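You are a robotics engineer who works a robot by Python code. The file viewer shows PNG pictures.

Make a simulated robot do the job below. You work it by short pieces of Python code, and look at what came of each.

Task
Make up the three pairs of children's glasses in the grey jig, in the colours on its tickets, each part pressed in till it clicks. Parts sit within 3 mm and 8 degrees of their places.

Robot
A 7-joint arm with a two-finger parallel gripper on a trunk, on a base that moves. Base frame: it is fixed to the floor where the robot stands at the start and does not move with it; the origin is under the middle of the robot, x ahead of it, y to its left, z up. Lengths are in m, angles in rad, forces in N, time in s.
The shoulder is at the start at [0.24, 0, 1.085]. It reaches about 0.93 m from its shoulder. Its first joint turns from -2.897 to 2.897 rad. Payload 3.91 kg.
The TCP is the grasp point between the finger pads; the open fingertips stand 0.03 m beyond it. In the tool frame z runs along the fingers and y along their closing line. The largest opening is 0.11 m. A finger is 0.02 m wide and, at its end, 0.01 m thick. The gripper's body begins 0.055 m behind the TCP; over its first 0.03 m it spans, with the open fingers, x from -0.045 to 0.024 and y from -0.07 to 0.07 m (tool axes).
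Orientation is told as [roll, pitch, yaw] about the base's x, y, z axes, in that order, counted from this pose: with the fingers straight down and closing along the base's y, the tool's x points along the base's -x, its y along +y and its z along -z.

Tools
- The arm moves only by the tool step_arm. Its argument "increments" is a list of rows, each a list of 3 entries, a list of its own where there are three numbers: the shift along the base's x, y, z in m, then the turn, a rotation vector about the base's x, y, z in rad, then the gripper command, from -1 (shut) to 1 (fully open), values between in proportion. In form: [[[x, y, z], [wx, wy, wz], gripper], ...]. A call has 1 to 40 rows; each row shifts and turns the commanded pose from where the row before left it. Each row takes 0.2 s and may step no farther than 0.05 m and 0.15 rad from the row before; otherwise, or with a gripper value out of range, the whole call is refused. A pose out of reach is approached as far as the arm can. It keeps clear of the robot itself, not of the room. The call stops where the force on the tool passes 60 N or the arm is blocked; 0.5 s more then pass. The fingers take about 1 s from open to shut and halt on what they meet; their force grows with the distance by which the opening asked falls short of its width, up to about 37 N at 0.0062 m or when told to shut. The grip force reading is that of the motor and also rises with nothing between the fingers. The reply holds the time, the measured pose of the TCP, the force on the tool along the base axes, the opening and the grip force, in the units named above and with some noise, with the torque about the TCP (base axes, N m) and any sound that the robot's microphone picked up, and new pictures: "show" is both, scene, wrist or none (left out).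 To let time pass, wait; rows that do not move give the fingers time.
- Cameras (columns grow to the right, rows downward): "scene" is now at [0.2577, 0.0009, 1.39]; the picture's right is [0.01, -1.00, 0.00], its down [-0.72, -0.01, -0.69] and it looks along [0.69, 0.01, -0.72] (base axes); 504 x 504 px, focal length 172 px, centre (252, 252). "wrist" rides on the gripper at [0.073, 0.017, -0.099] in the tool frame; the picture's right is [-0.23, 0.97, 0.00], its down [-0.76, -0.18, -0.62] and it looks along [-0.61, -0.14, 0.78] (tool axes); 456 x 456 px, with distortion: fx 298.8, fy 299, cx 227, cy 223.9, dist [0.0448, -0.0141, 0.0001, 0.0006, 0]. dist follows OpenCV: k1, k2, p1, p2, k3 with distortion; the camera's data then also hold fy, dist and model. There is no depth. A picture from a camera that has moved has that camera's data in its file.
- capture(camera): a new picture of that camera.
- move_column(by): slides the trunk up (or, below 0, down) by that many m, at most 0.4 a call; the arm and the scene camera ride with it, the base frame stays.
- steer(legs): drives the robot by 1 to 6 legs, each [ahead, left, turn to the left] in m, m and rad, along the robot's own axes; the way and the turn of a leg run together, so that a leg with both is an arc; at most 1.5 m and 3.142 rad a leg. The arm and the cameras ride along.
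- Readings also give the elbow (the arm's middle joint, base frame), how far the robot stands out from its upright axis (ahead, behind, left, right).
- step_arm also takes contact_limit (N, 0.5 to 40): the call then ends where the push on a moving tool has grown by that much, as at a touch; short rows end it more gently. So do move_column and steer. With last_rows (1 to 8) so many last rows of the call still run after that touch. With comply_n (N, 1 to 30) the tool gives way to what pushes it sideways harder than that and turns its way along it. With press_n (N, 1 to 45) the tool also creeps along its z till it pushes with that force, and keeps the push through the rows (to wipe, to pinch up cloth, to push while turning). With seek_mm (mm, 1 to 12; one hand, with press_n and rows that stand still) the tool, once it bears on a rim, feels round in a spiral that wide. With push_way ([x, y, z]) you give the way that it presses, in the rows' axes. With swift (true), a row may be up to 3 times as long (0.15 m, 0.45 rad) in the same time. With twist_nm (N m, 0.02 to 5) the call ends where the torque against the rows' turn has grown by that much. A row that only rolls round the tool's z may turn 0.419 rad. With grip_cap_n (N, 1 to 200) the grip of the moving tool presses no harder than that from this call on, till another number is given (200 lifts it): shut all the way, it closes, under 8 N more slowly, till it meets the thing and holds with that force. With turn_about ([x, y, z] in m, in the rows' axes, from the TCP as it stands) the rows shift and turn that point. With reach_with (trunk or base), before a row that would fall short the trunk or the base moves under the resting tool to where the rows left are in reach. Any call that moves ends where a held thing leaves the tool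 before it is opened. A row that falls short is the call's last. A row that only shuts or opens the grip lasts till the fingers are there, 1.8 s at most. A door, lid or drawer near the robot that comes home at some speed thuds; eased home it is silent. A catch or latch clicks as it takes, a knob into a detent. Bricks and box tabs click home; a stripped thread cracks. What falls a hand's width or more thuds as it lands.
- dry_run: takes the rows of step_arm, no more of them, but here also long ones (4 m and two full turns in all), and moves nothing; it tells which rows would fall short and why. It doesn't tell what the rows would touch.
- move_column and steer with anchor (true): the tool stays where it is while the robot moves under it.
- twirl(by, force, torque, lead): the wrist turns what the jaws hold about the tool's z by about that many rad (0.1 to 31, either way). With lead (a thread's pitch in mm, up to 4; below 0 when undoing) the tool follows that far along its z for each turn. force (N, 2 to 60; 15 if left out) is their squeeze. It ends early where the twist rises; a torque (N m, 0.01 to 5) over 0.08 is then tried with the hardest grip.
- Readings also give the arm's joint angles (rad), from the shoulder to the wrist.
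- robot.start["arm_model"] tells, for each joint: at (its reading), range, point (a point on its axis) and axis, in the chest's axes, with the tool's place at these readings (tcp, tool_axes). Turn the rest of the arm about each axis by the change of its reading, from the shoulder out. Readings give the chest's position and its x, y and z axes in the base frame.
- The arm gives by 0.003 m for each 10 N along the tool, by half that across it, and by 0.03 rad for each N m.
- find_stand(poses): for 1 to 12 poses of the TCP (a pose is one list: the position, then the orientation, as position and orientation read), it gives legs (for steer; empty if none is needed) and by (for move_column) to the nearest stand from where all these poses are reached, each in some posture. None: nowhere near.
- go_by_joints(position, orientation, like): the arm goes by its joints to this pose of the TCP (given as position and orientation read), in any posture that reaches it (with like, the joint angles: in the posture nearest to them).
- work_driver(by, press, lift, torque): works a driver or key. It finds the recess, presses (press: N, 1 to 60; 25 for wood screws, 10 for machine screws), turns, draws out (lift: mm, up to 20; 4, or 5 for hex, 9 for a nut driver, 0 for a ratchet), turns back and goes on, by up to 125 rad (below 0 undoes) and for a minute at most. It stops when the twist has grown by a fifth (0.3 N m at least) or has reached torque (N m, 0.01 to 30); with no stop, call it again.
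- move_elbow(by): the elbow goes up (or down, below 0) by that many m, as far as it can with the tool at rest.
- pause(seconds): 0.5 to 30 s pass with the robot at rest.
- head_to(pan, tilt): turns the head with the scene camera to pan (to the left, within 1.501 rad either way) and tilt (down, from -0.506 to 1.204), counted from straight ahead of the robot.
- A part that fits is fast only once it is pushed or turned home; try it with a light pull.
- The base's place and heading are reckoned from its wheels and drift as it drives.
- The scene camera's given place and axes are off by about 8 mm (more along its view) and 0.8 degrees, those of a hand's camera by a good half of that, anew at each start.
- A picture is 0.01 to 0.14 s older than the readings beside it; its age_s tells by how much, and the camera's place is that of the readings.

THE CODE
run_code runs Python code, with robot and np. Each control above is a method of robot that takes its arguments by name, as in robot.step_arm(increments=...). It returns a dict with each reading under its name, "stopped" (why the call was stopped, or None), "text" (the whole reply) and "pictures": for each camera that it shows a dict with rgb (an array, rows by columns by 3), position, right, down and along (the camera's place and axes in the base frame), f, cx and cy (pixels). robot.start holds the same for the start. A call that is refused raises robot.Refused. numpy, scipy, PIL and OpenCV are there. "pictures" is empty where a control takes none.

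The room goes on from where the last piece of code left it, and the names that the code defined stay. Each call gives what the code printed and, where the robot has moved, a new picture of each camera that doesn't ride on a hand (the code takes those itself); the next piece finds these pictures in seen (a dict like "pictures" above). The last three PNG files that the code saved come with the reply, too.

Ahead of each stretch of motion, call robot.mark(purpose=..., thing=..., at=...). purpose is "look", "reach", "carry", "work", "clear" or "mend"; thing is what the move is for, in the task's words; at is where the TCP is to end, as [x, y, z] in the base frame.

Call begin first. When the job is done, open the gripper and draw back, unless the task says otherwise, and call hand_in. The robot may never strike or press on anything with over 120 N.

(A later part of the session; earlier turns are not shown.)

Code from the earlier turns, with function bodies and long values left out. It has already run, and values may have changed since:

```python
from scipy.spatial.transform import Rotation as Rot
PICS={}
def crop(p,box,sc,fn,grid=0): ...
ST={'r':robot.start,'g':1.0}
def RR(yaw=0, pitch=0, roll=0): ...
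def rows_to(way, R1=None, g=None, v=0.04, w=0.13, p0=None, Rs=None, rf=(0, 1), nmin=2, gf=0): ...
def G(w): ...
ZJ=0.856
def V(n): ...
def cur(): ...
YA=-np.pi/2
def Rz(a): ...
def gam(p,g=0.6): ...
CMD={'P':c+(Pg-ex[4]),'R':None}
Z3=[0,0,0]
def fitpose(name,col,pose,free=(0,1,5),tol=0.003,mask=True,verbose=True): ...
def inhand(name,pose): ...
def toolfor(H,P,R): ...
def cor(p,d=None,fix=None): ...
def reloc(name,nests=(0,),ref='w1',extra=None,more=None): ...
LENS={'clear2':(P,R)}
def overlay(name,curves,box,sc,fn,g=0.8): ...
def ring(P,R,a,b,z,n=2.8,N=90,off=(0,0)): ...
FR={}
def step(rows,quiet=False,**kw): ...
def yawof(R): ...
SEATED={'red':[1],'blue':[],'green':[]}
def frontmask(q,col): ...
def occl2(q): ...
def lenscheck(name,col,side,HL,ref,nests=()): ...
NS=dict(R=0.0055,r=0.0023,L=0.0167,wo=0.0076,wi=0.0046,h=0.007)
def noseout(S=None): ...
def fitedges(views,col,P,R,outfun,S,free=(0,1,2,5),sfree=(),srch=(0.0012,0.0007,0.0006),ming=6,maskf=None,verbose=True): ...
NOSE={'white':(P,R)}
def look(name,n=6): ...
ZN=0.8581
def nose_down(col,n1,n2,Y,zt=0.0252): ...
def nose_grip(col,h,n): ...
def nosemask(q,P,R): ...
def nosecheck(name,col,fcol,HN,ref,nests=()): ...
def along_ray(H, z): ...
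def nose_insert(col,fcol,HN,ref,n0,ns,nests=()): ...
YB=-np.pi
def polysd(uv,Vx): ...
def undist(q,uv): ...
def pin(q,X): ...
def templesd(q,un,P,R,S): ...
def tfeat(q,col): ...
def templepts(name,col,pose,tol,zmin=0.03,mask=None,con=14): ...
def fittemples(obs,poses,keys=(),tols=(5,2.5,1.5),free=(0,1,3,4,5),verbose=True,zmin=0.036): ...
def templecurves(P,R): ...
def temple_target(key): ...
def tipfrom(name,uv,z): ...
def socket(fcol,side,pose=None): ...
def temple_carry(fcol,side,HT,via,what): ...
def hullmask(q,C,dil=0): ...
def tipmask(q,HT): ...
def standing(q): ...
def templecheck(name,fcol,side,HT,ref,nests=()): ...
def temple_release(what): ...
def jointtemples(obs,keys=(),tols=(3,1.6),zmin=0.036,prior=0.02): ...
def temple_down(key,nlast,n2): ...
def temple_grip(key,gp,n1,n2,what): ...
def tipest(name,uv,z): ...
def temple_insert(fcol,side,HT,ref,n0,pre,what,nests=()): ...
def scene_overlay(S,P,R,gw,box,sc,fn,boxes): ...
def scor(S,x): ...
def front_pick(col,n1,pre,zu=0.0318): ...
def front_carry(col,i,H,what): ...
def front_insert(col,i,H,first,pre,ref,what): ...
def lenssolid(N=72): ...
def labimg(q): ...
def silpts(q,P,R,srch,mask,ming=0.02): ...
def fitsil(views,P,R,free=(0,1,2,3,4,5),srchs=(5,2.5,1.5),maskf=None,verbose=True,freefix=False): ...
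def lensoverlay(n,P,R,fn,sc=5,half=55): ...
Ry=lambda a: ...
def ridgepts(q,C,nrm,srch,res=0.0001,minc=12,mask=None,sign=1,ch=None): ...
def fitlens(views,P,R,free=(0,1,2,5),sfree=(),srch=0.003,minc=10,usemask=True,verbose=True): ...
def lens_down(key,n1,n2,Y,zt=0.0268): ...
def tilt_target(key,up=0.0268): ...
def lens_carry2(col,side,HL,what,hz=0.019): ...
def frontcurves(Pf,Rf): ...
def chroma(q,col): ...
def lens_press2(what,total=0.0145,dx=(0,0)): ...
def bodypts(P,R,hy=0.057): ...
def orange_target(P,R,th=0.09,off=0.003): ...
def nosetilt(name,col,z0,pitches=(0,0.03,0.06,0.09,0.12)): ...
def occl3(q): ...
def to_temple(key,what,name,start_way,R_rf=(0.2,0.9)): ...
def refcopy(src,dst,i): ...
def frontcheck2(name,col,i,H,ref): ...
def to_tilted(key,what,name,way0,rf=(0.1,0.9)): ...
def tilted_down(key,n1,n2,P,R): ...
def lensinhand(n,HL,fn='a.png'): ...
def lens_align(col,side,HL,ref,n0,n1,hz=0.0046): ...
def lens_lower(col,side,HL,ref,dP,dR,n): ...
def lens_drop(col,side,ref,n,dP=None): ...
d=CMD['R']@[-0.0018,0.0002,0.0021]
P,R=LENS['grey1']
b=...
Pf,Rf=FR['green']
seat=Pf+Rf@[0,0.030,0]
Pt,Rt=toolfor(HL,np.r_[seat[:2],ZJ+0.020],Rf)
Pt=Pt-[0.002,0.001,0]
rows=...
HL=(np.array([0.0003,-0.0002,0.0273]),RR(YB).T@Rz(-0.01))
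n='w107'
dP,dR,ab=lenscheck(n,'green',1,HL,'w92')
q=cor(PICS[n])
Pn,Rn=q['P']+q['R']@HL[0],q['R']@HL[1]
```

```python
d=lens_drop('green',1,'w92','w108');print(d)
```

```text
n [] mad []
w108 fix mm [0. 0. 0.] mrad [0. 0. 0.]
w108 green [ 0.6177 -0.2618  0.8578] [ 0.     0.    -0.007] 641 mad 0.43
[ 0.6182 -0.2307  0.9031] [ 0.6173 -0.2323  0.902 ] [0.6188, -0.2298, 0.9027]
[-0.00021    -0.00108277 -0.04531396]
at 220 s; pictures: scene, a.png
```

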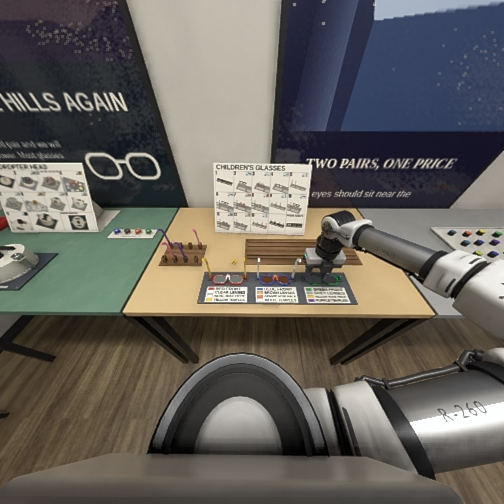

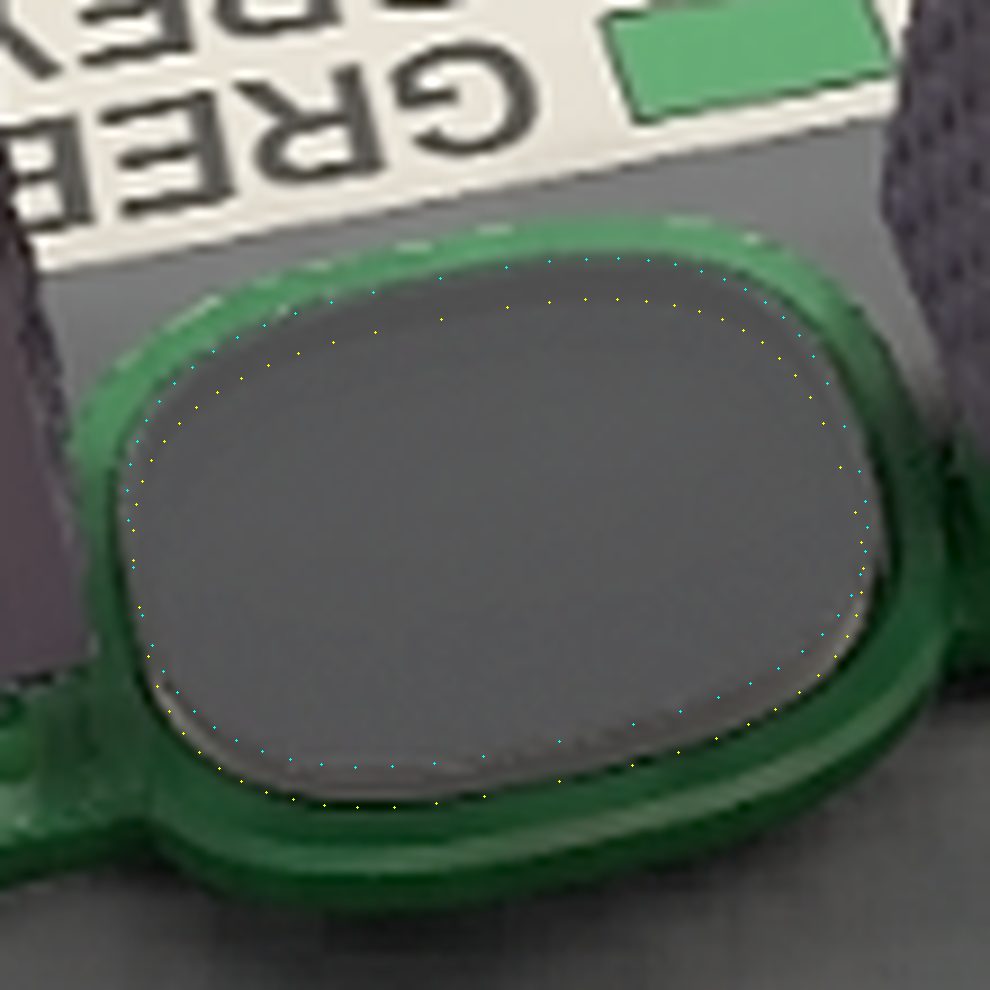

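```python
r=lens_press2('second grey lens',0.0143,(0.0003,-0.0005))
```

```text
{'t': 224.2, 'position': [0.62, -0.2297, 0.8954], 'wrist_force': [-2.1, -0.4, 16.7], 'moment': [0.03, 0.01, 0.0], 'grip_width': 0.0037, 'finger_force': 0.0}
   >> heard: snap
   exact [ 0.6183 -0.2308  0.895 ] off cmd mm [0.7 2.  7.2] mrad [-4.8 -0.5 -0.3]
at 224 s; pictures: scene
```

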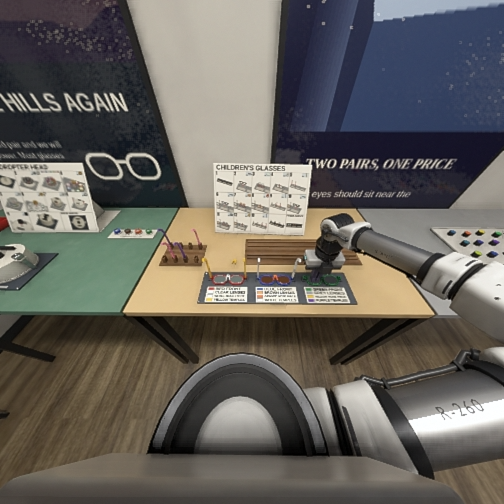

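```python
SEATED['green'].append(1);c0=CMD['P'].copy()
P,R=NOSE['yellow'];hov=np.r_[(P+R@[-0.00565,0,0])[:2],0.912]
robot.mark(purpose='reach',thing='yellow nose piece',at=[round(hov[0],4),round(hov[1],4),0.8835])
rows=rows_to([c0+[0.003,-0.001,0.035],np.array([0.725,-0.228,0.935]),np.array([0.722,0.03,0.935]),hov-[0.001,0.002,0]],RR(YA+yawof(R)),G(0.044),p0=CMD['P'],Rs=CMD['R'],rf=(0.3,0.95),gf=0.15,w=0.14)
print((np.cumsum([r[0] for r in rows],0)+CMD['P']).round(3).tolist());step(rows)
look('w109')
P2,R2,S_=fitedges(['w109'],'yellow',np.r_[P[:2],ZN],R,noseout,NS,free=(0,1,5),srch=(0.0025,0.0012,0.0007,0.0006))
overlay('w109',[(noseout()[0]@R2.T+P2,(255,0,0))],(130,200,330,380),5,'a.png',1)
```

```text
[[0.619, -0.233, 0.903], [0.635, -0.233, 0.924], [0.665, -0.231, 0.928], [0.694, -0.229, 0.931], [0.719, -0.214, 0.934], [0.724, -0.185, 0.935], [0.724, -0.155, 0.935], [0.724, -0.125, 0.935], [0.723, -0.095, 0.935], [0.723, -0.065, 0.935], [0.723, -0.035, 0.935], [0.722, -0.005, 0.935], [0.721, 0.025, 0.934], [0.715, 0.051, 0.92], [0.711, 0.062, 0.912]]
{'t': 227.6, 'position': [0.7128, 0.0647, 0.9122], 'wrist_force': [0.4, -0.7, 0.7], 'moment': [-0.02, -0.02, -0.01], 'grip_width': 0.0439, 'finger_force': 0.0}
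   exact [0.7123 0.064  0.9114] off cmd mm [ 1.1  1.5 -0.6] mrad [-0.   2.2  7.1]
['w109'] [0.7171 0.0634 0.8581] [ 0.     0.    -0.314] [76] mad 0.14 {}
at 228 s; pictures: scene, a.png
```

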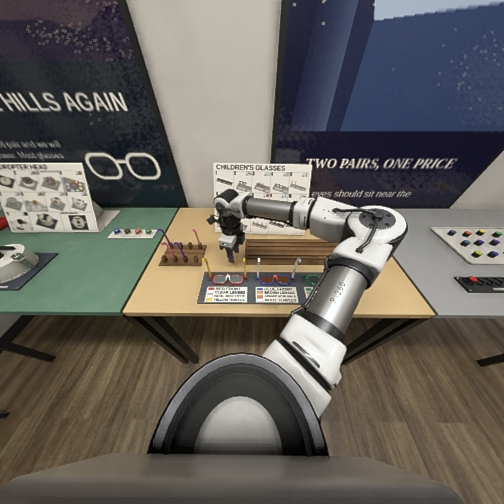

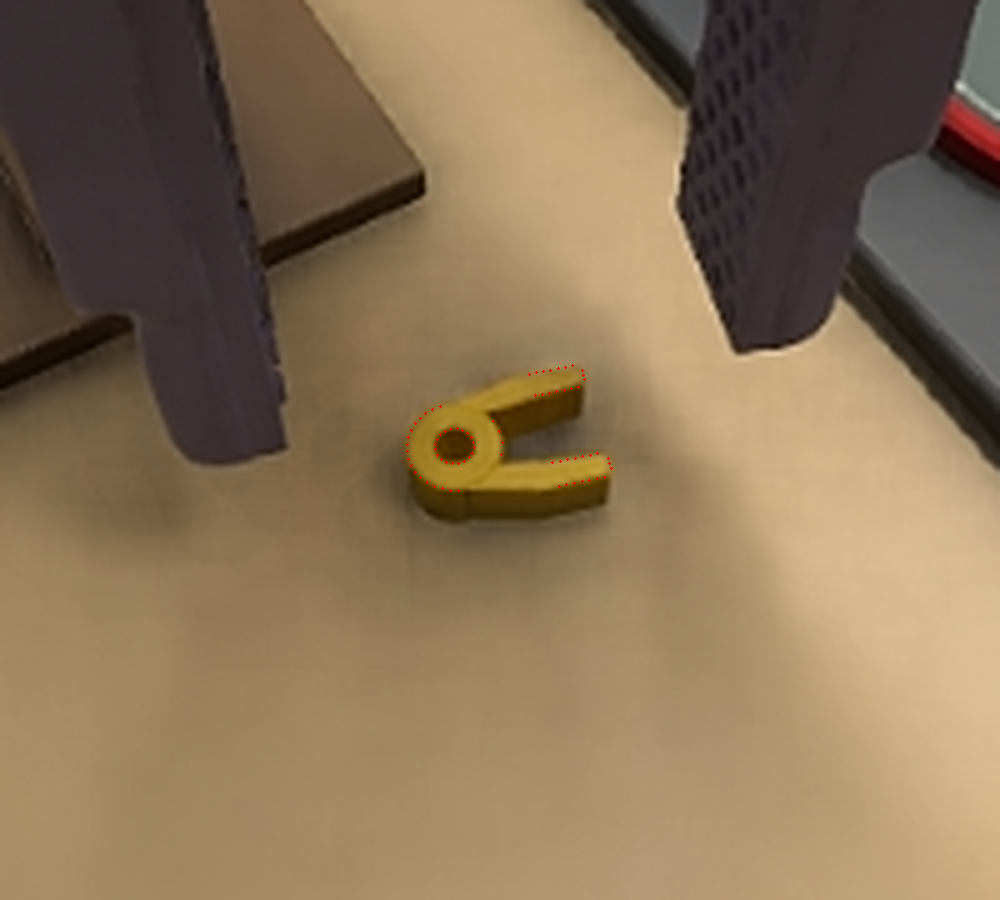

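```python
NOSE['yellow']=(P2,R2)
h=nose_down('yellow','w109','w110',YA)
```

```text
['w109'] [0.7171 0.0633 0.8581] [ 0.     0.    -0.315] [76] mad 0.14 {}
to go [ -1.1   0.4 -28.1] [  0.   -2.2 -17.4]
{'t': 228.8, 'position': [0.7115, 0.0647, 0.8847], 'wrist_force': [-0.7, 0.2, -0.1], 'moment': [0.02, -0.01, 0.0], 'grip_width': 0.0354, 'finger_force': 0.0}
   exact [0.7129 0.0643 0.8831] off cmd mm [ 2.7  1.5 -1.2] mrad [0.1 2.9 6.8]
['w110'] [0.7171 0.0628 0.8568] [ 0.     0.    -0.313] [72] mad 0.21 {}
['w110'] [0.7175 0.0635 0.8581] [ 0.     0.    -0.317] [71] mad 0.22 {}
in hand [0.0003 0.0053 0.0255] [ 0.0003 -0.0004  0.0255]
at 229 s; pictures: scene, a.png
```

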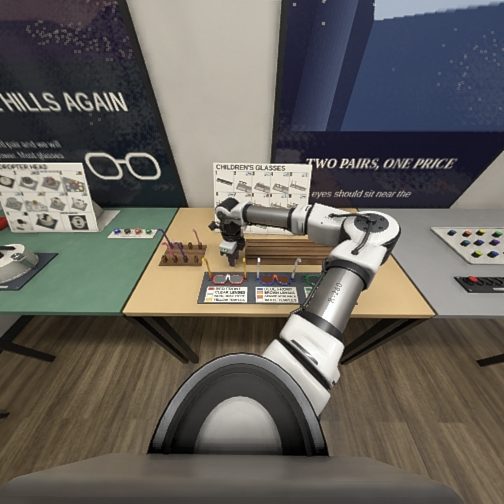

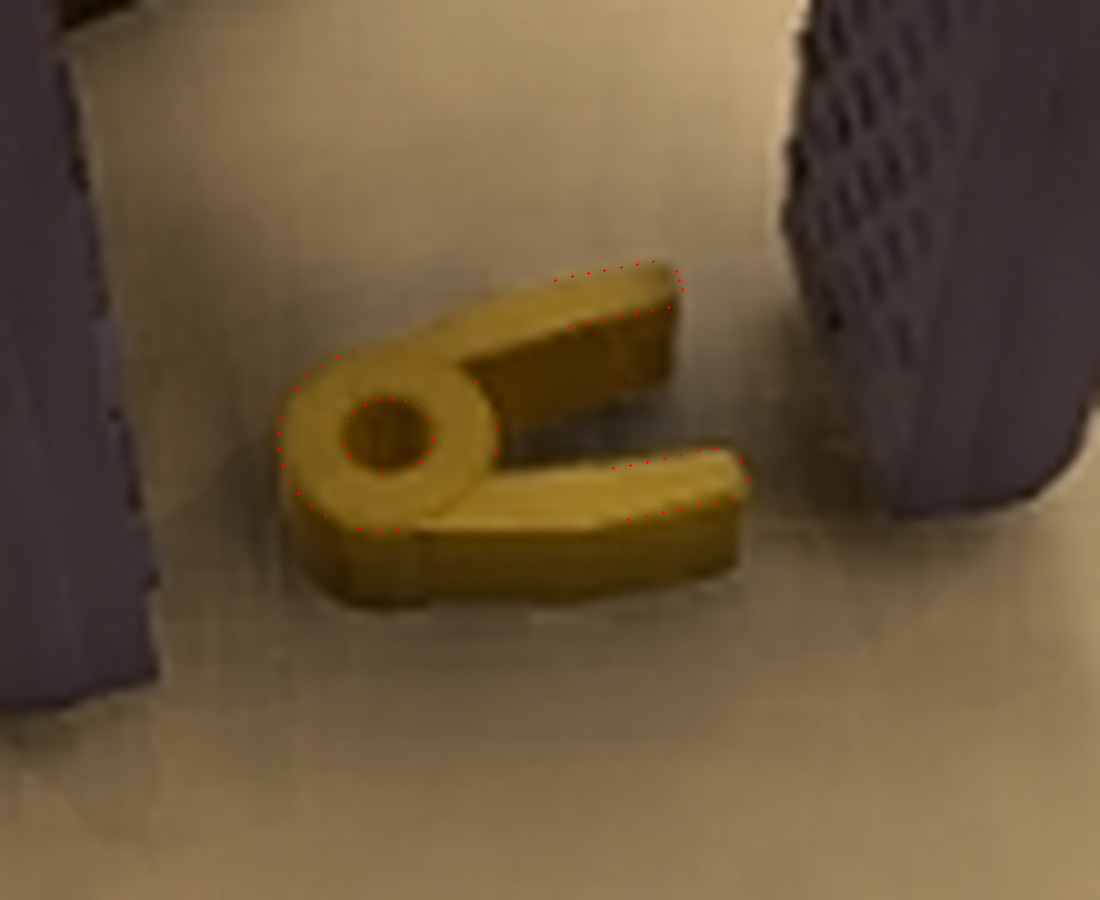

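```python
HN=nose_grip('yellow',h,'w111');assert 0.020<ST['r']['grip_width']<0.023
HN=along_ray(HN,0.0256);print(HN[0],Rot.from_matrix(RR(YA)@HN[1]).as_rotvec().round(3))
Pf,Rf=FR['green'];peg=Pf+Rf@[0.009,0,0.011];Pt,Rt=toolfor(HN,peg+[0,0,0.007+0.009],Rf);Pt=Pt-[0.001,0.002,0]
robot.mark(purpose='carry',thing='yellow nose piece',at=[round(Pt[0],4),round(Pt[1],4),0.898])
rows=rows_to([CMD['P']+[0.003,0,0.048],np.array([0.715,-0.245,0.935]),Pt+[0.018,0,0.02],Pt],Rt,-1,p0=CMD['P'],Rs=CMD['R'],rf=(0.1,0.7),v=0.036)
print((np.cumsum([r[0] for r in rows],0)+CMD['P']).round(3).tolist());step(rows)
look('w112');ST['norm']=False;dP,dR,ab=nosecheck('w112','yellow','green',HN,'w92')
```

```text
{'t': 230.3, 'position': [0.7116, 0.0647, 0.8846], 'wrist_force': [0.2, -0.1, 0.0], 'moment': [-0.02, 0.03, 0.02], 'grip_width': 0.0216, 'finger_force': 25.7}
   >> mean force: [0.01, -0.02, -0.01]
   exact [0.7129 0.0644 0.8831] off cmd mm [ 2.7  1.5 -1.3] mrad [0.4 2.9 6.6]
['w111'] [0.7172 0.0617 0.8554] [ 0.    -0.    -0.314] [65] mad 0.32 {}
['w111'] [0.7181 0.0632 0.858 ] [ 0.    -0.    -0.306] [63] mad 0.27 {}
in hand [0.0001 0.0058 0.0255] [-0.0016  0.0055  0.0281]
[2.37697746e-05 5.82628799e-03 2.56000000e-02] [ 0.    -0.002  0.01 ]
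[[0.711, 0.063, 0.901], [0.713, 0.052, 0.931], [0.713, 0.018, 0.933], [0.714, -0.016, 0.933], [0.714, -0.05, 0.933], [0.714, -0.084, 0.934], [0.714, -0.117, 0.934], [0.714, -0.151, 0.934], [0.715, -0.185, 0.934], [0.714, -0.219, 0.935], [0.697, -0.247, 0.934], [0.665, -0.257, 0.932], [0.634, -0.263, 0.923], [0.622, -0.263, 0.91]]
{'t': 233.5, 'position': [0.6219, -0.2612, 0.9103], 'wrist_force': [-0.4, 0.5, 0.5], 'moment': [-0.01, -0.01, 0.02], 'grip_width': 0.021, 'finger_force': 25.8}
   exact [ 0.6223 -0.2625  0.9109] off cmd mm [-0.   0.2  0.5] mrad [-3.4  1.1  2.5]
  n [76] mad [0.03]
w112 fix mm [ 1.2   0.27 -0.15] mrad [ 0.  -0.3  0.2]
['w112'] [ 0.6293 -0.2623  0.8851] [-0.003  0.001 -0.009] [68] mad 0.22 {}
w112 green [ 0.6204 -0.2617  0.8578] [ 0.      0.     -0.0012] 490 mad 0.46
hole mouth to peg tip mm [ 0.14  0.6  -9.34] mrad [ 3.3 -0.8  8.2] in hand [0.0001 0.0058 0.0256]
at 234 s; pictures: scene, b.png, a.png
```

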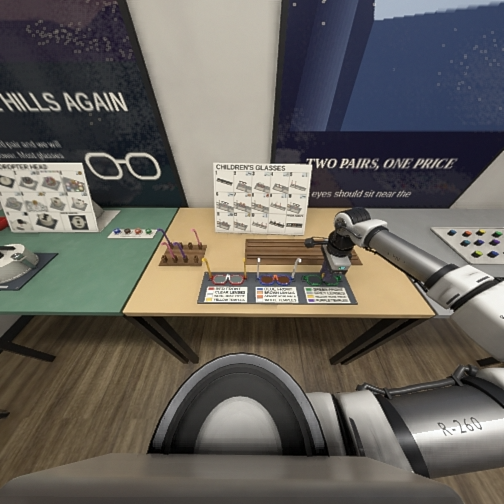

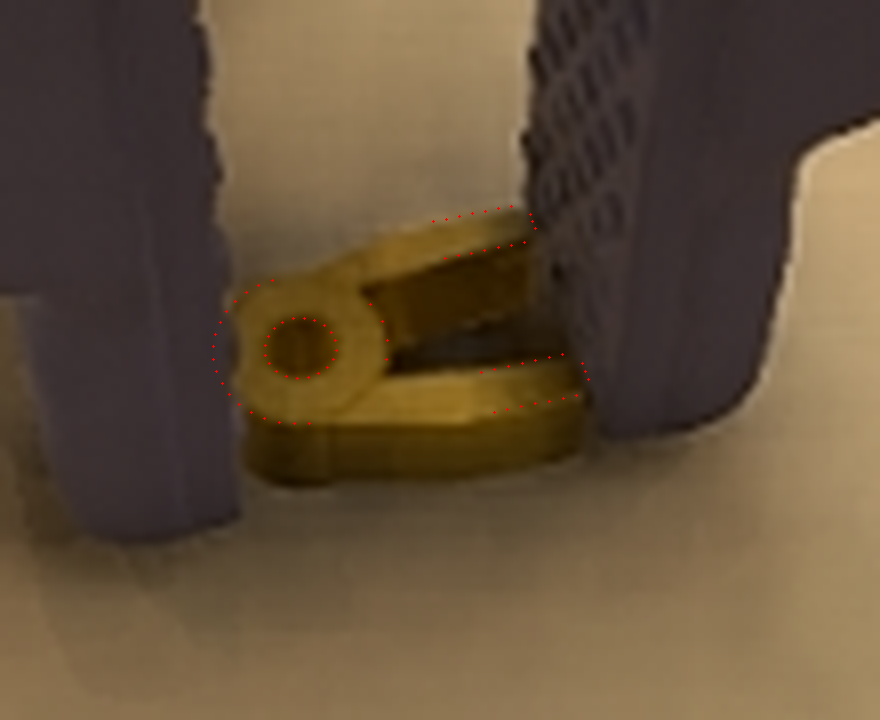

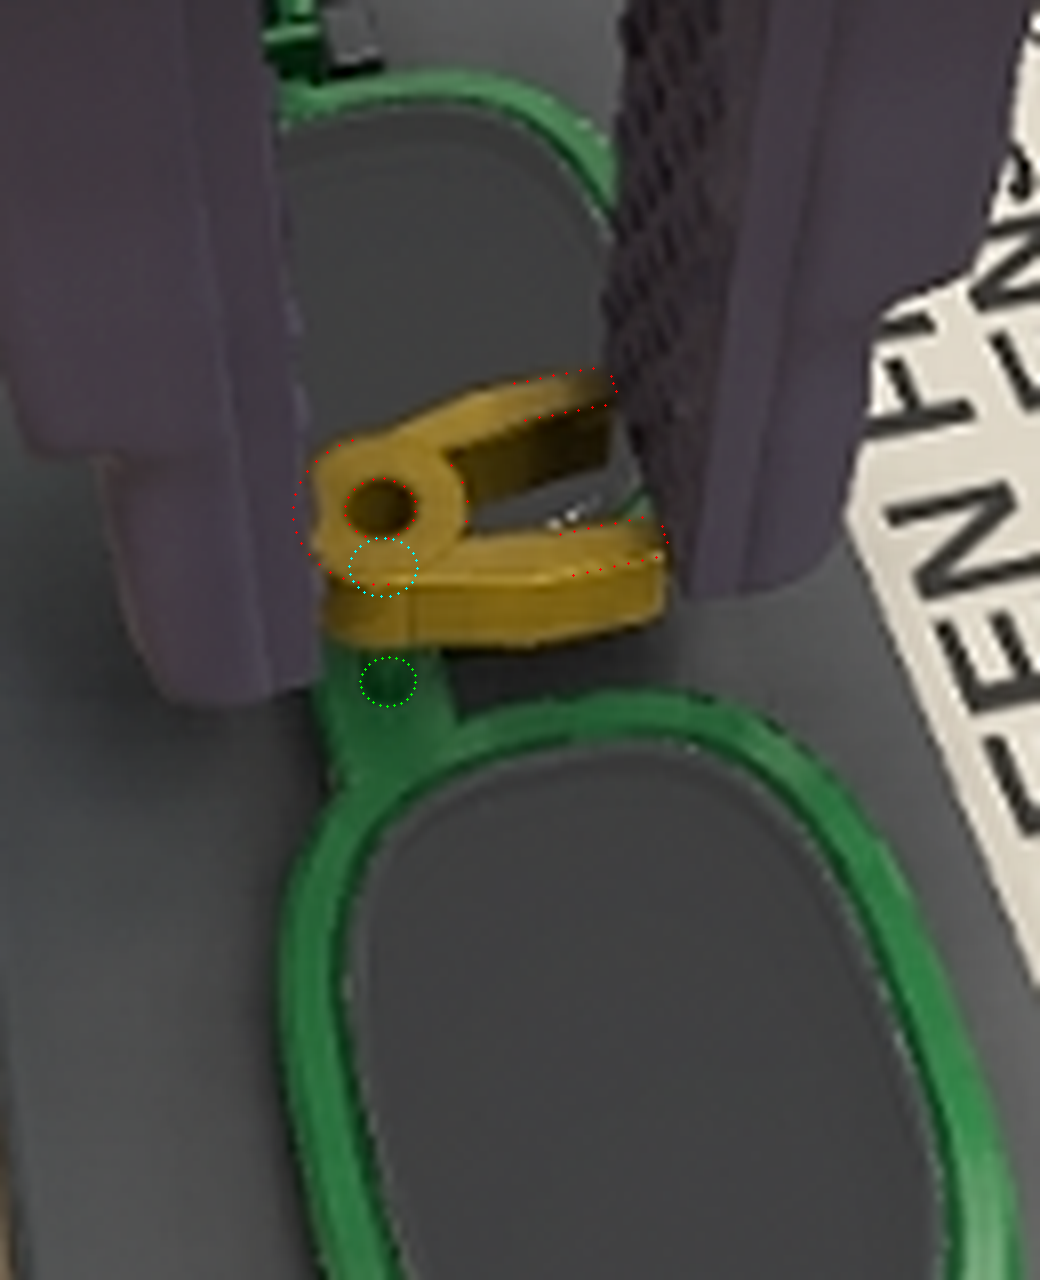

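```python
res=nose_insert('yellow','green',HN,'w92','w112',['w113','w114']);print(res)
```

```text
n [76] mad [0.03]
w112 fix mm [ 1.2   0.27 -0.15] mrad [ 0.  -0.3  0.2]
['w112'] [ 0.6293 -0.2623  0.8851] [-0.003  0.001 -0.009] [68] mad 0.22 {}
w112 green [ 0.6204 -0.2617  0.8578] [ 0.      0.     -0.0012] 490 mad 0.46
hole mouth to peg tip mm [ 0.14  0.6  -9.34] mrad [ 3.3 -0.8  8.2] in hand [0.0001 0.0058 0.0256]
  n [72] mad [0.05]
w113 fix mm [ 1.41  0.91 -0.55] mrad [ 0.2 -0.5  0.5]
['w113'] [ 0.6291 -0.2611  0.8787] [-0.002  0.002 -0.001] [70] mad 0.23 {}
w113 green [ 0.6206 -0.2619  0.8578] [0.     0.     0.0008] 419 mad 0.43
hole mouth to peg tip mm [ 0.42 -0.81 -2.89] mrad [ 2.2 -2.4  1.4] in hand [0.0001 0.0058 0.0256]
{'t': 236.1, 'position': [0.6247, -0.2613, 0.8991], 'wrist_force': [-4.1, 0.5, 0.8], 'moment': [0.01, 0.12, -0.01], 'grip_width': 0.021, 'finger_force': 25.4}
   >> heard: snap
   >> stopped in row 7: the force on the tool changed by as much as was asked; the commanded pose now lies on the row's line, as far along as the tool got
   exact [ 0.6222 -0.2618  0.8991] off cmd mm [-0.6  1.   0. ] mrad [-4.2  5.2  2.9]
  n [72] mad [0.04]
w114 fix mm [2.17 0.49 0.24] mrad [-0.2  0.1 -0.2]
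['w114'] [ 0.63   -0.2613  0.8737] [-0.003  0.005 -0.002] [72] mad 0.23 {}
w114 green [ 0.6209 -0.2621  0.8578] [0.     0.     0.0037] 411 mad 0.33
hole mouth to peg tip mm [-0.12 -0.71  2.1 ] mrad [ 2.6 -5.   5.7] in hand [0.0001 0.0058 0.0256]
[-0.000122   -0.00070798  0.00209668]
at 236 s; pictures: scene, a.png
```

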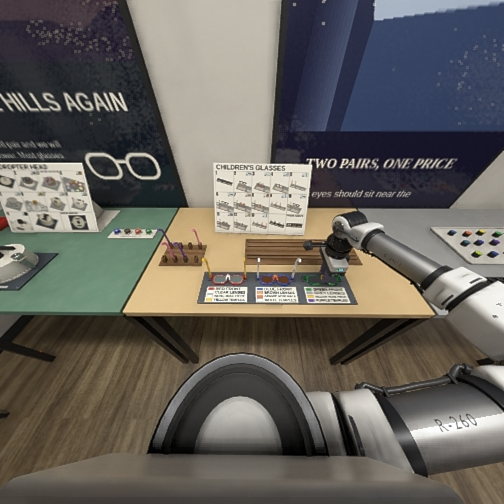

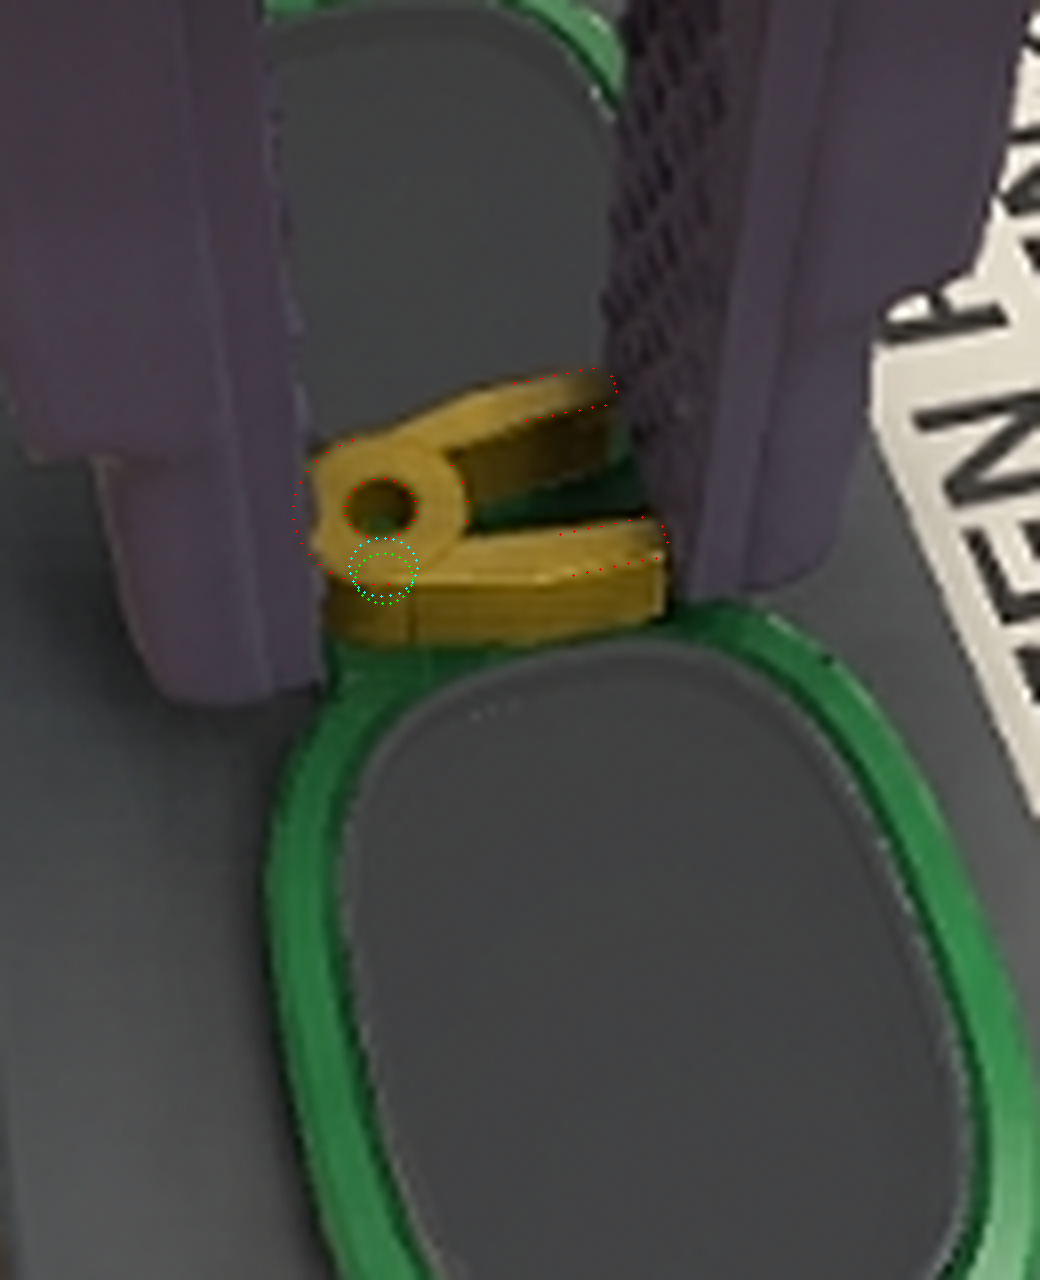

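```python
robot.mark(purpose='clear',thing='yellow nose piece',at=(CMD['P']+[0,0,0.02]).round(4).tolist())
step([[Z3,Z3,G(0.030)],[[0,0,0.008],Z3,G(0.030)],[[0,0,0.012],Z3,G(0.030)]],quiet=True)
look('w115');reloc('w115',(),ref='w92');q=cor(PICS['w115']);Pf,Rf=FR['green']
FR['green']=fitpose('w115','green',FR['green'],mask=occl2(q)|nosemask(q,Pf+Rf@[0.009,0,0.0152],Rf)|frontmask(q,'green'),tol=0.002);Pf,Rf=FR['green']
x=fitedges(['w115'],'yellow',Pf+Rf@[0.009,0,0.0155],Rf,noseout,NS,free=(0,1,5),srch=(0.0012,0.0007,0.0006));print('nose vs front mm',((x[0]-Pf)@Rf*1000).round(1))
crop(gam(V('w115'),.8),(150,200,320,400),5,'b.png',10)
to_temple('purple1','first purple temple','w116',[CMD['P']+[0.004,0,0.045],np.array([0.69,-0.18,1.034])],R_rf=(0.1,0.95))
```

```text
n [74] mad [0.05]
w115 fix mm [ 0.82 -0.48  0.76] mrad [-0.5  0.3  0.2]
w115 green [ 0.6208 -0.2619  0.8578] [0.     0.     0.0027] 457 mad 0.4
['w115'] [ 0.6298 -0.2615  0.8733] [ 0.     0.    -0.001] [76] mad 0.19 {}
nose vs front mm [ 9.1  0.3 15.5]
[[0.624, -0.263, 0.938], [0.634, -0.253, 0.972], [0.653, -0.229, 0.993], [0.672, -0.204, 1.014], [0.686, -0.173, 1.029], [0.691, -0.136, 1.034], [0.692, -0.099, 1.034], [0.693, -0.061, 1.034], [0.694, -0.023, 1.034], [0.695, 0.014, 1.033], [0.697, 0.052, 1.033], [0.698, 0.089, 1.033], [0.699, 0.127, 1.033], [0.7, 0.165, 1.033], [0.701, 0.202, 1.033], [0.702, 0.24, 1.033], [0.702, 0.259, 1.033]]
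{'t': 241.2, 'position': [0.7035, 0.2611, 1.0312], 'wrist_force': [-0.2, -0.1, 0.1], 'moment': [0.02, -0.01, -0.03], 'grip_width': 0.0194, 'finger_force': 0.1}
   exact [0.7046 0.2599 1.0311] off cmd mm [ 2.2  1.2 -1.7] mrad [-5.2  1.9  1.2]
[('w116', 'purple1', 163, 0.19)]
purple1 [0.7126 0.2597 0.856 ] [ 0.005 -0.053  0.005]
at 241 s; pictures: scene, b.png, a.png
```

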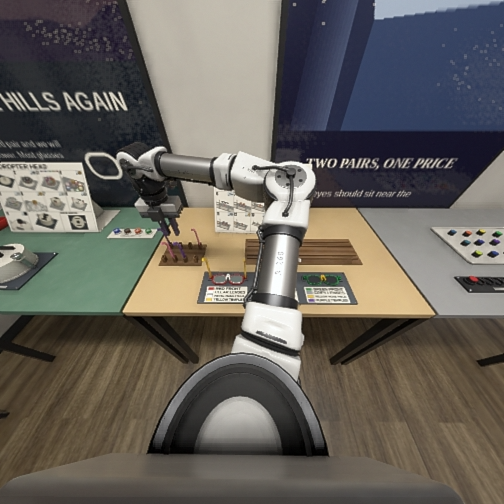

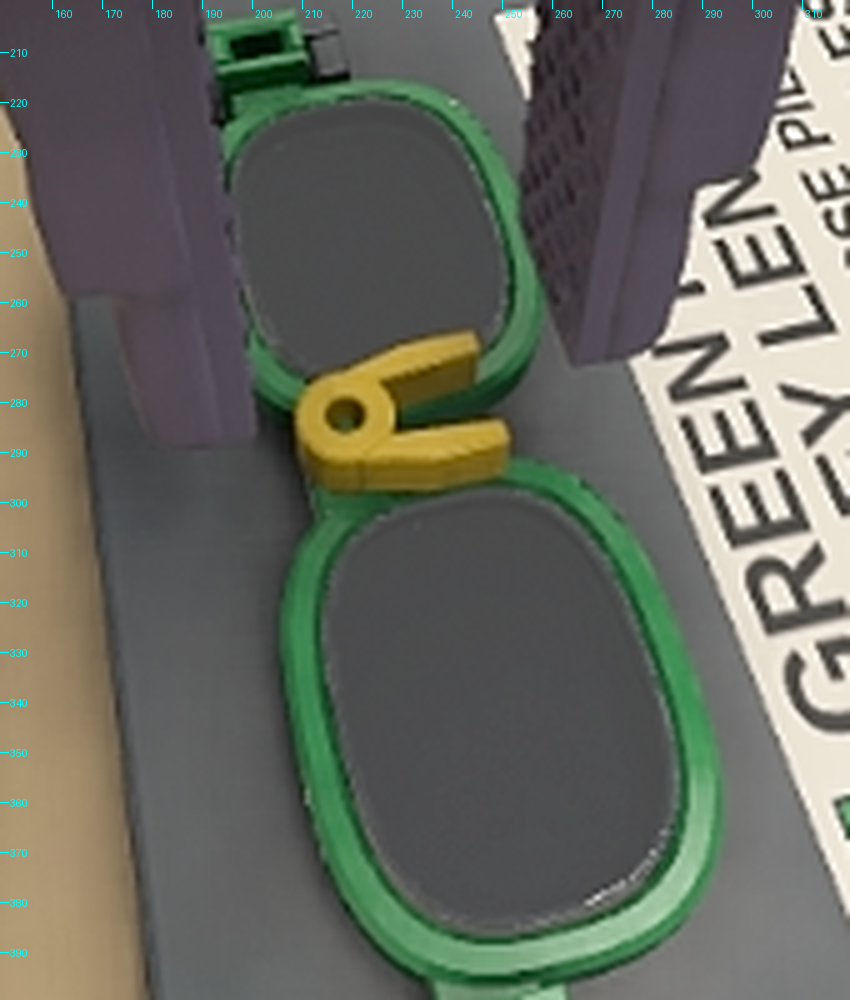

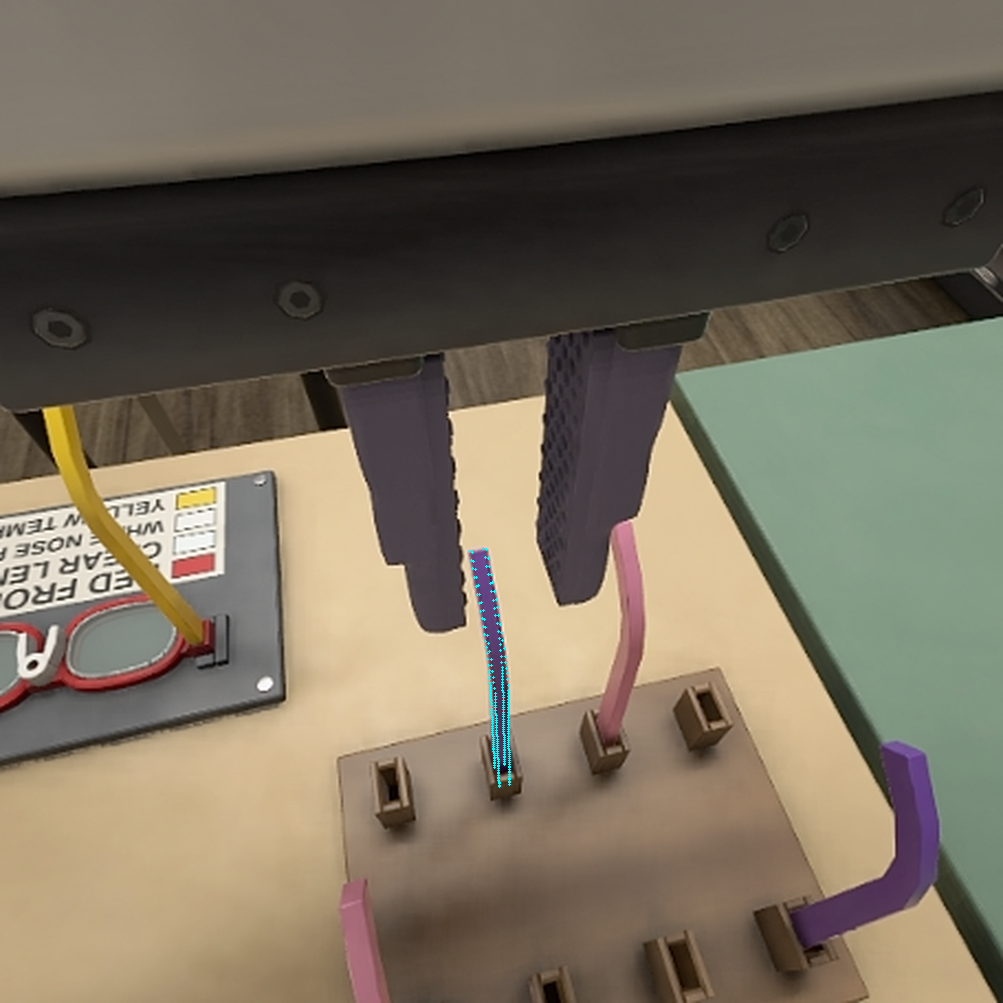

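```python
gp=temple_down('purple1','w116','w117')
assert abs(gp[1])<0.004 and abs(gp[0])<0.004 and abs(gp[2])<0.003
ST['dest']=(socket('green',-1)+[0,0,0.074]).round(4).tolist()
h=temple_grip('purple1',gp,'w118','w119','first purple temple')
```

```text
to go [  3.1  -1.7 -91.9] [0.7074 0.2591 0.9389]
{'t': 242.7, 'position': [0.7079, 0.2595, 0.9416], 'wrist_force': [-0.2, 0.7, -0.1], 'moment': [0.01, 0.01, -0.01], 'grip_width': 0.0194, 'finger_force': 0.1}
   exact [0.7066 0.2589 0.9398] off cmd mm [ 1.2  1.9 -1.1] mrad [-4.3  1.7  1.2]
[('w117', 'purple1', 243, 0.39)]
purple1 [0.7118 0.2595 0.856 ] [ 0.005 -0.053  0.005]
in hand: tip [-0.0001 -0.0004  0.0844] grip point [-0.0002  0.0004  0.0014]
{'t': 243.8, 'position': [0.7079, 0.2594, 0.9416], 'wrist_force': [0.6, -0.1, -0.5], 'moment': [-0.01, 0.0, -0.02], 'grip_width': 0.0043, 'finger_force': 37.2}
   >> mean force: [0.29, -0.04, 0.16]
   exact [0.7067 0.2589 0.9397] off cmd mm [ 1.2  1.9 -1.1] mrad [-4.5  1.5  1.3]
{'t': 245.2, 'position': [0.7056, 0.2592, 0.9802], 'wrist_force': [0.2, -0.3, 0.2], 'moment': [0.01, 0.0, 0.03], 'grip_width': 0.0043, 'finger_force': 37.2}
   exact [0.7056 0.2591 0.9815] off cmd mm [ 2.4  2.3 -1.3] mrad [-3.9  0.5  1.1]
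tip from rack pose [-0.     -0.0004  0.0831]
at 245 s; pictures: scene, b.png, a.png
```

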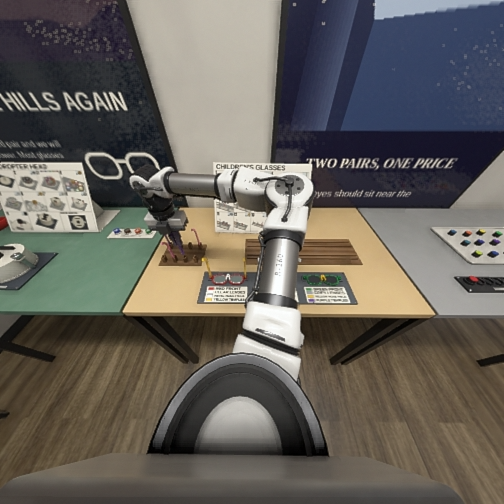

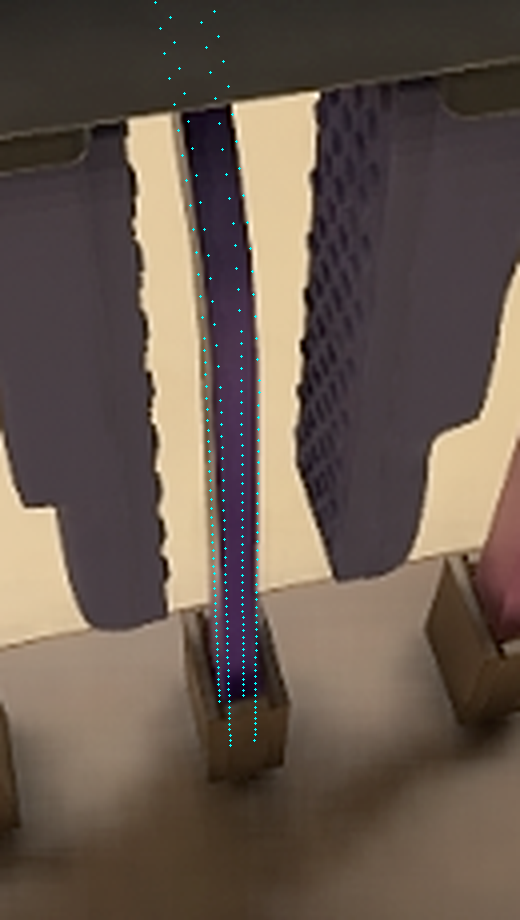

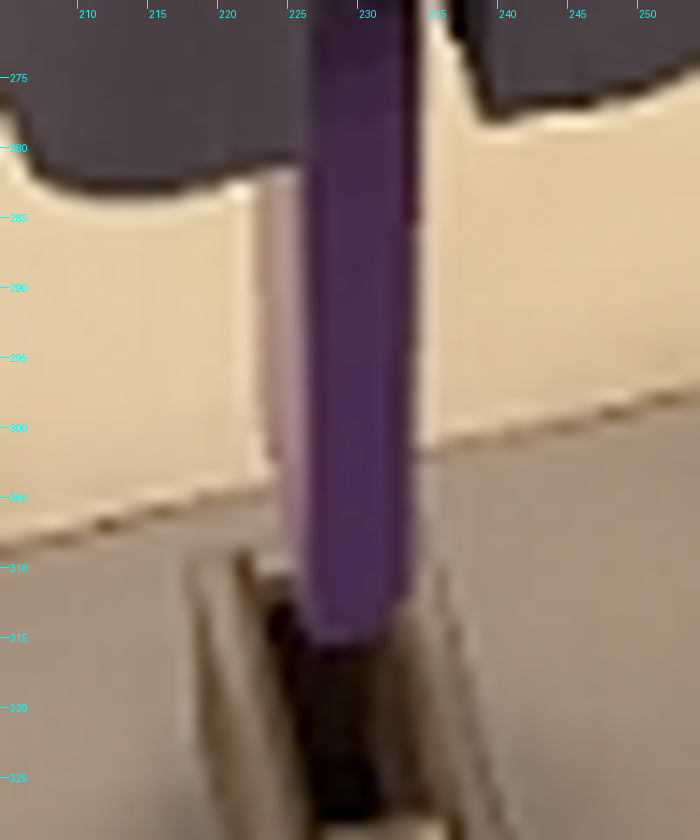

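```python
HT=tipest('w119',(229.6,315.2),h[2]);HT[0]+=0.0001;print(HT)
sk=socket('green',-1);ST['norm']=True
temple_carry('green',-1,HT,[np.array([0.697,0.225,0.99]),np.array([0.675,-0.22,0.986]),sk+[0.004,0.006,0.11]],'first purple temple')
look('w120')
for nm in (False,True):
    ST['norm']=nm;dP,dR,ab=templecheck('w120','green',-1,HT,'w92')
```

```text
[0.00039391 0.00013201 0.08312896]
{'t': 249.1, 'position': [0.6308, -0.323, 0.9624], 'wrist_force': [-0.4, 0.3, 0.0], 'moment': [0.0, -0.02, 0.01], 'grip_width': 0.0043, 'finger_force': 36.8}
   exact [ 0.6308 -0.3224  0.9613] off cmd mm [ 2.3  2.1 -0.1] mrad [0.1 4.4 4.1]
  n [22] mad [0.25]
w120 fix mm [ 0.75 -0.79 -0.4 ] mrad [-0.7 -0.5 -0.1]
w120 green [ 0.6206 -0.2614  0.8578] [0.     0.     0.0042] 229 mad 0.29
tip to socket mouth mm [-2.81 -0.82 -9.47] mrad [ 0.6 -3.9 -2.5]
  n [22] mad [0.25]
w120 fix mm [ 0.75 -0.79 -0.4 ] mrad [-0.7 -0.5 -0.1]
w120 green [ 0.6202 -0.2613  0.8578] [0.     0.     0.0012] 401 mad 0.41
tip to socket mouth mm [-3.4  -0.7  -9.47] mrad [ 0.6 -3.9 -5.5]
at 249 s; pictures: scene, a.png
```

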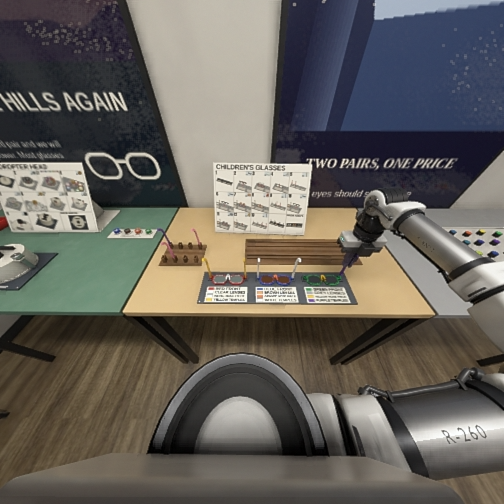

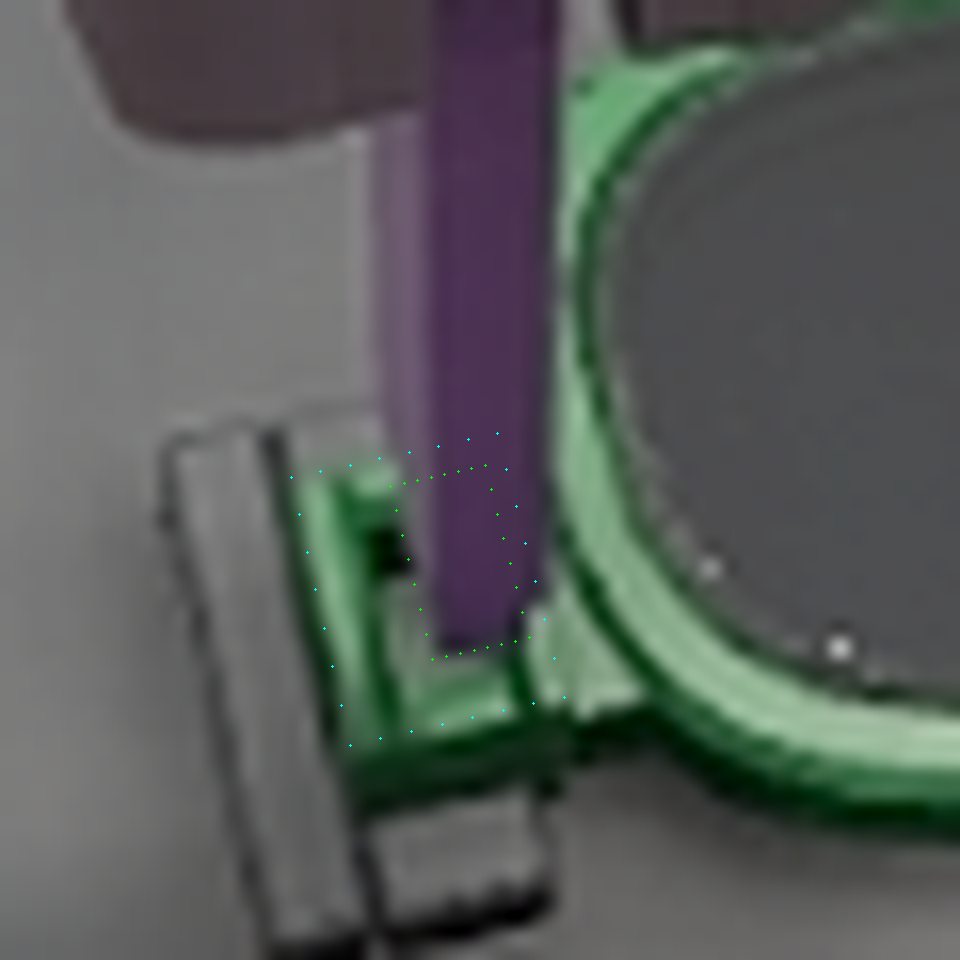

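```python
ST['norm']=True
res=temple_insert('green',-1,HT,'w92','w120','w121','first purple temple');print(res)
```

```text
n [22] mad [0.25]
w120 fix mm [ 0.75 -0.79 -0.4 ] mrad [-0.7 -0.5 -0.1]
w120 green [ 0.6202 -0.2613  0.8578] [0.     0.     0.0012] 401 mad 0.41
tip to socket mouth mm [-3.4  -0.7  -9.47] mrad [ 0.6 -3.9 -5.5]
  n [26] mad [0.16]
w121a fix mm [ 2.4  -0.22 -0.31] mrad [-0.3 -0.5 -0.2]
w121a green [ 0.6204 -0.2615  0.8578] [0.     0.     0.0026] 392 mad 0.34
tip to socket mouth mm [-1.56  0.84 -4.41] mrad [-1.6  2.8  6.6]
  n [28] mad [0.19]
w121b fix mm [ 1.2  -0.26 -0.26] mrad [-0.2 -0.5 -0.1]
w121b green [ 0.6203 -0.2614  0.8578] [0.     0.     0.0027] 405 mad 0.34
tip to socket mouth mm [ 0.41  0.82 -2.34] mrad [-0.5  4.   7. ]
{'t': 252.5, 'position': [0.6262, -0.3234, 0.9478], 'wrist_force': [-0.1, -0.1, 0.0], 'moment': [-0.01, 0.02, -0.03], 'grip_width': 0.0043, 'finger_force': 36.9}
   >> heard: snap
   >> stopped in row 8: the force on the tool changed by as much as was asked; the commanded pose now lies on the row's line, as far along as the tool got
   exact [ 0.6267 -0.3229  0.9463] off cmd mm [1.1 1.8 0. ] mrad [ 0.2 -2.3 -0.6]
  n [24] mad [0.3]
w121c fix mm [ 0.74 -1.1  -0.34] mrad [-0.6 -0.3 -0.3]
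w121c green [ 0.62   -0.2613  0.8578] [0.     0.     0.0009] 410 mad 0.45
tip to socket mouth mm [-0.18  0.01  5.43] mrad [0.  4.9 4.6]
(True, array([-1.84085219e-04,  7.18431630e-06,  5.42510053e-03]))
at 252 s; pictures: scene, a.png
```

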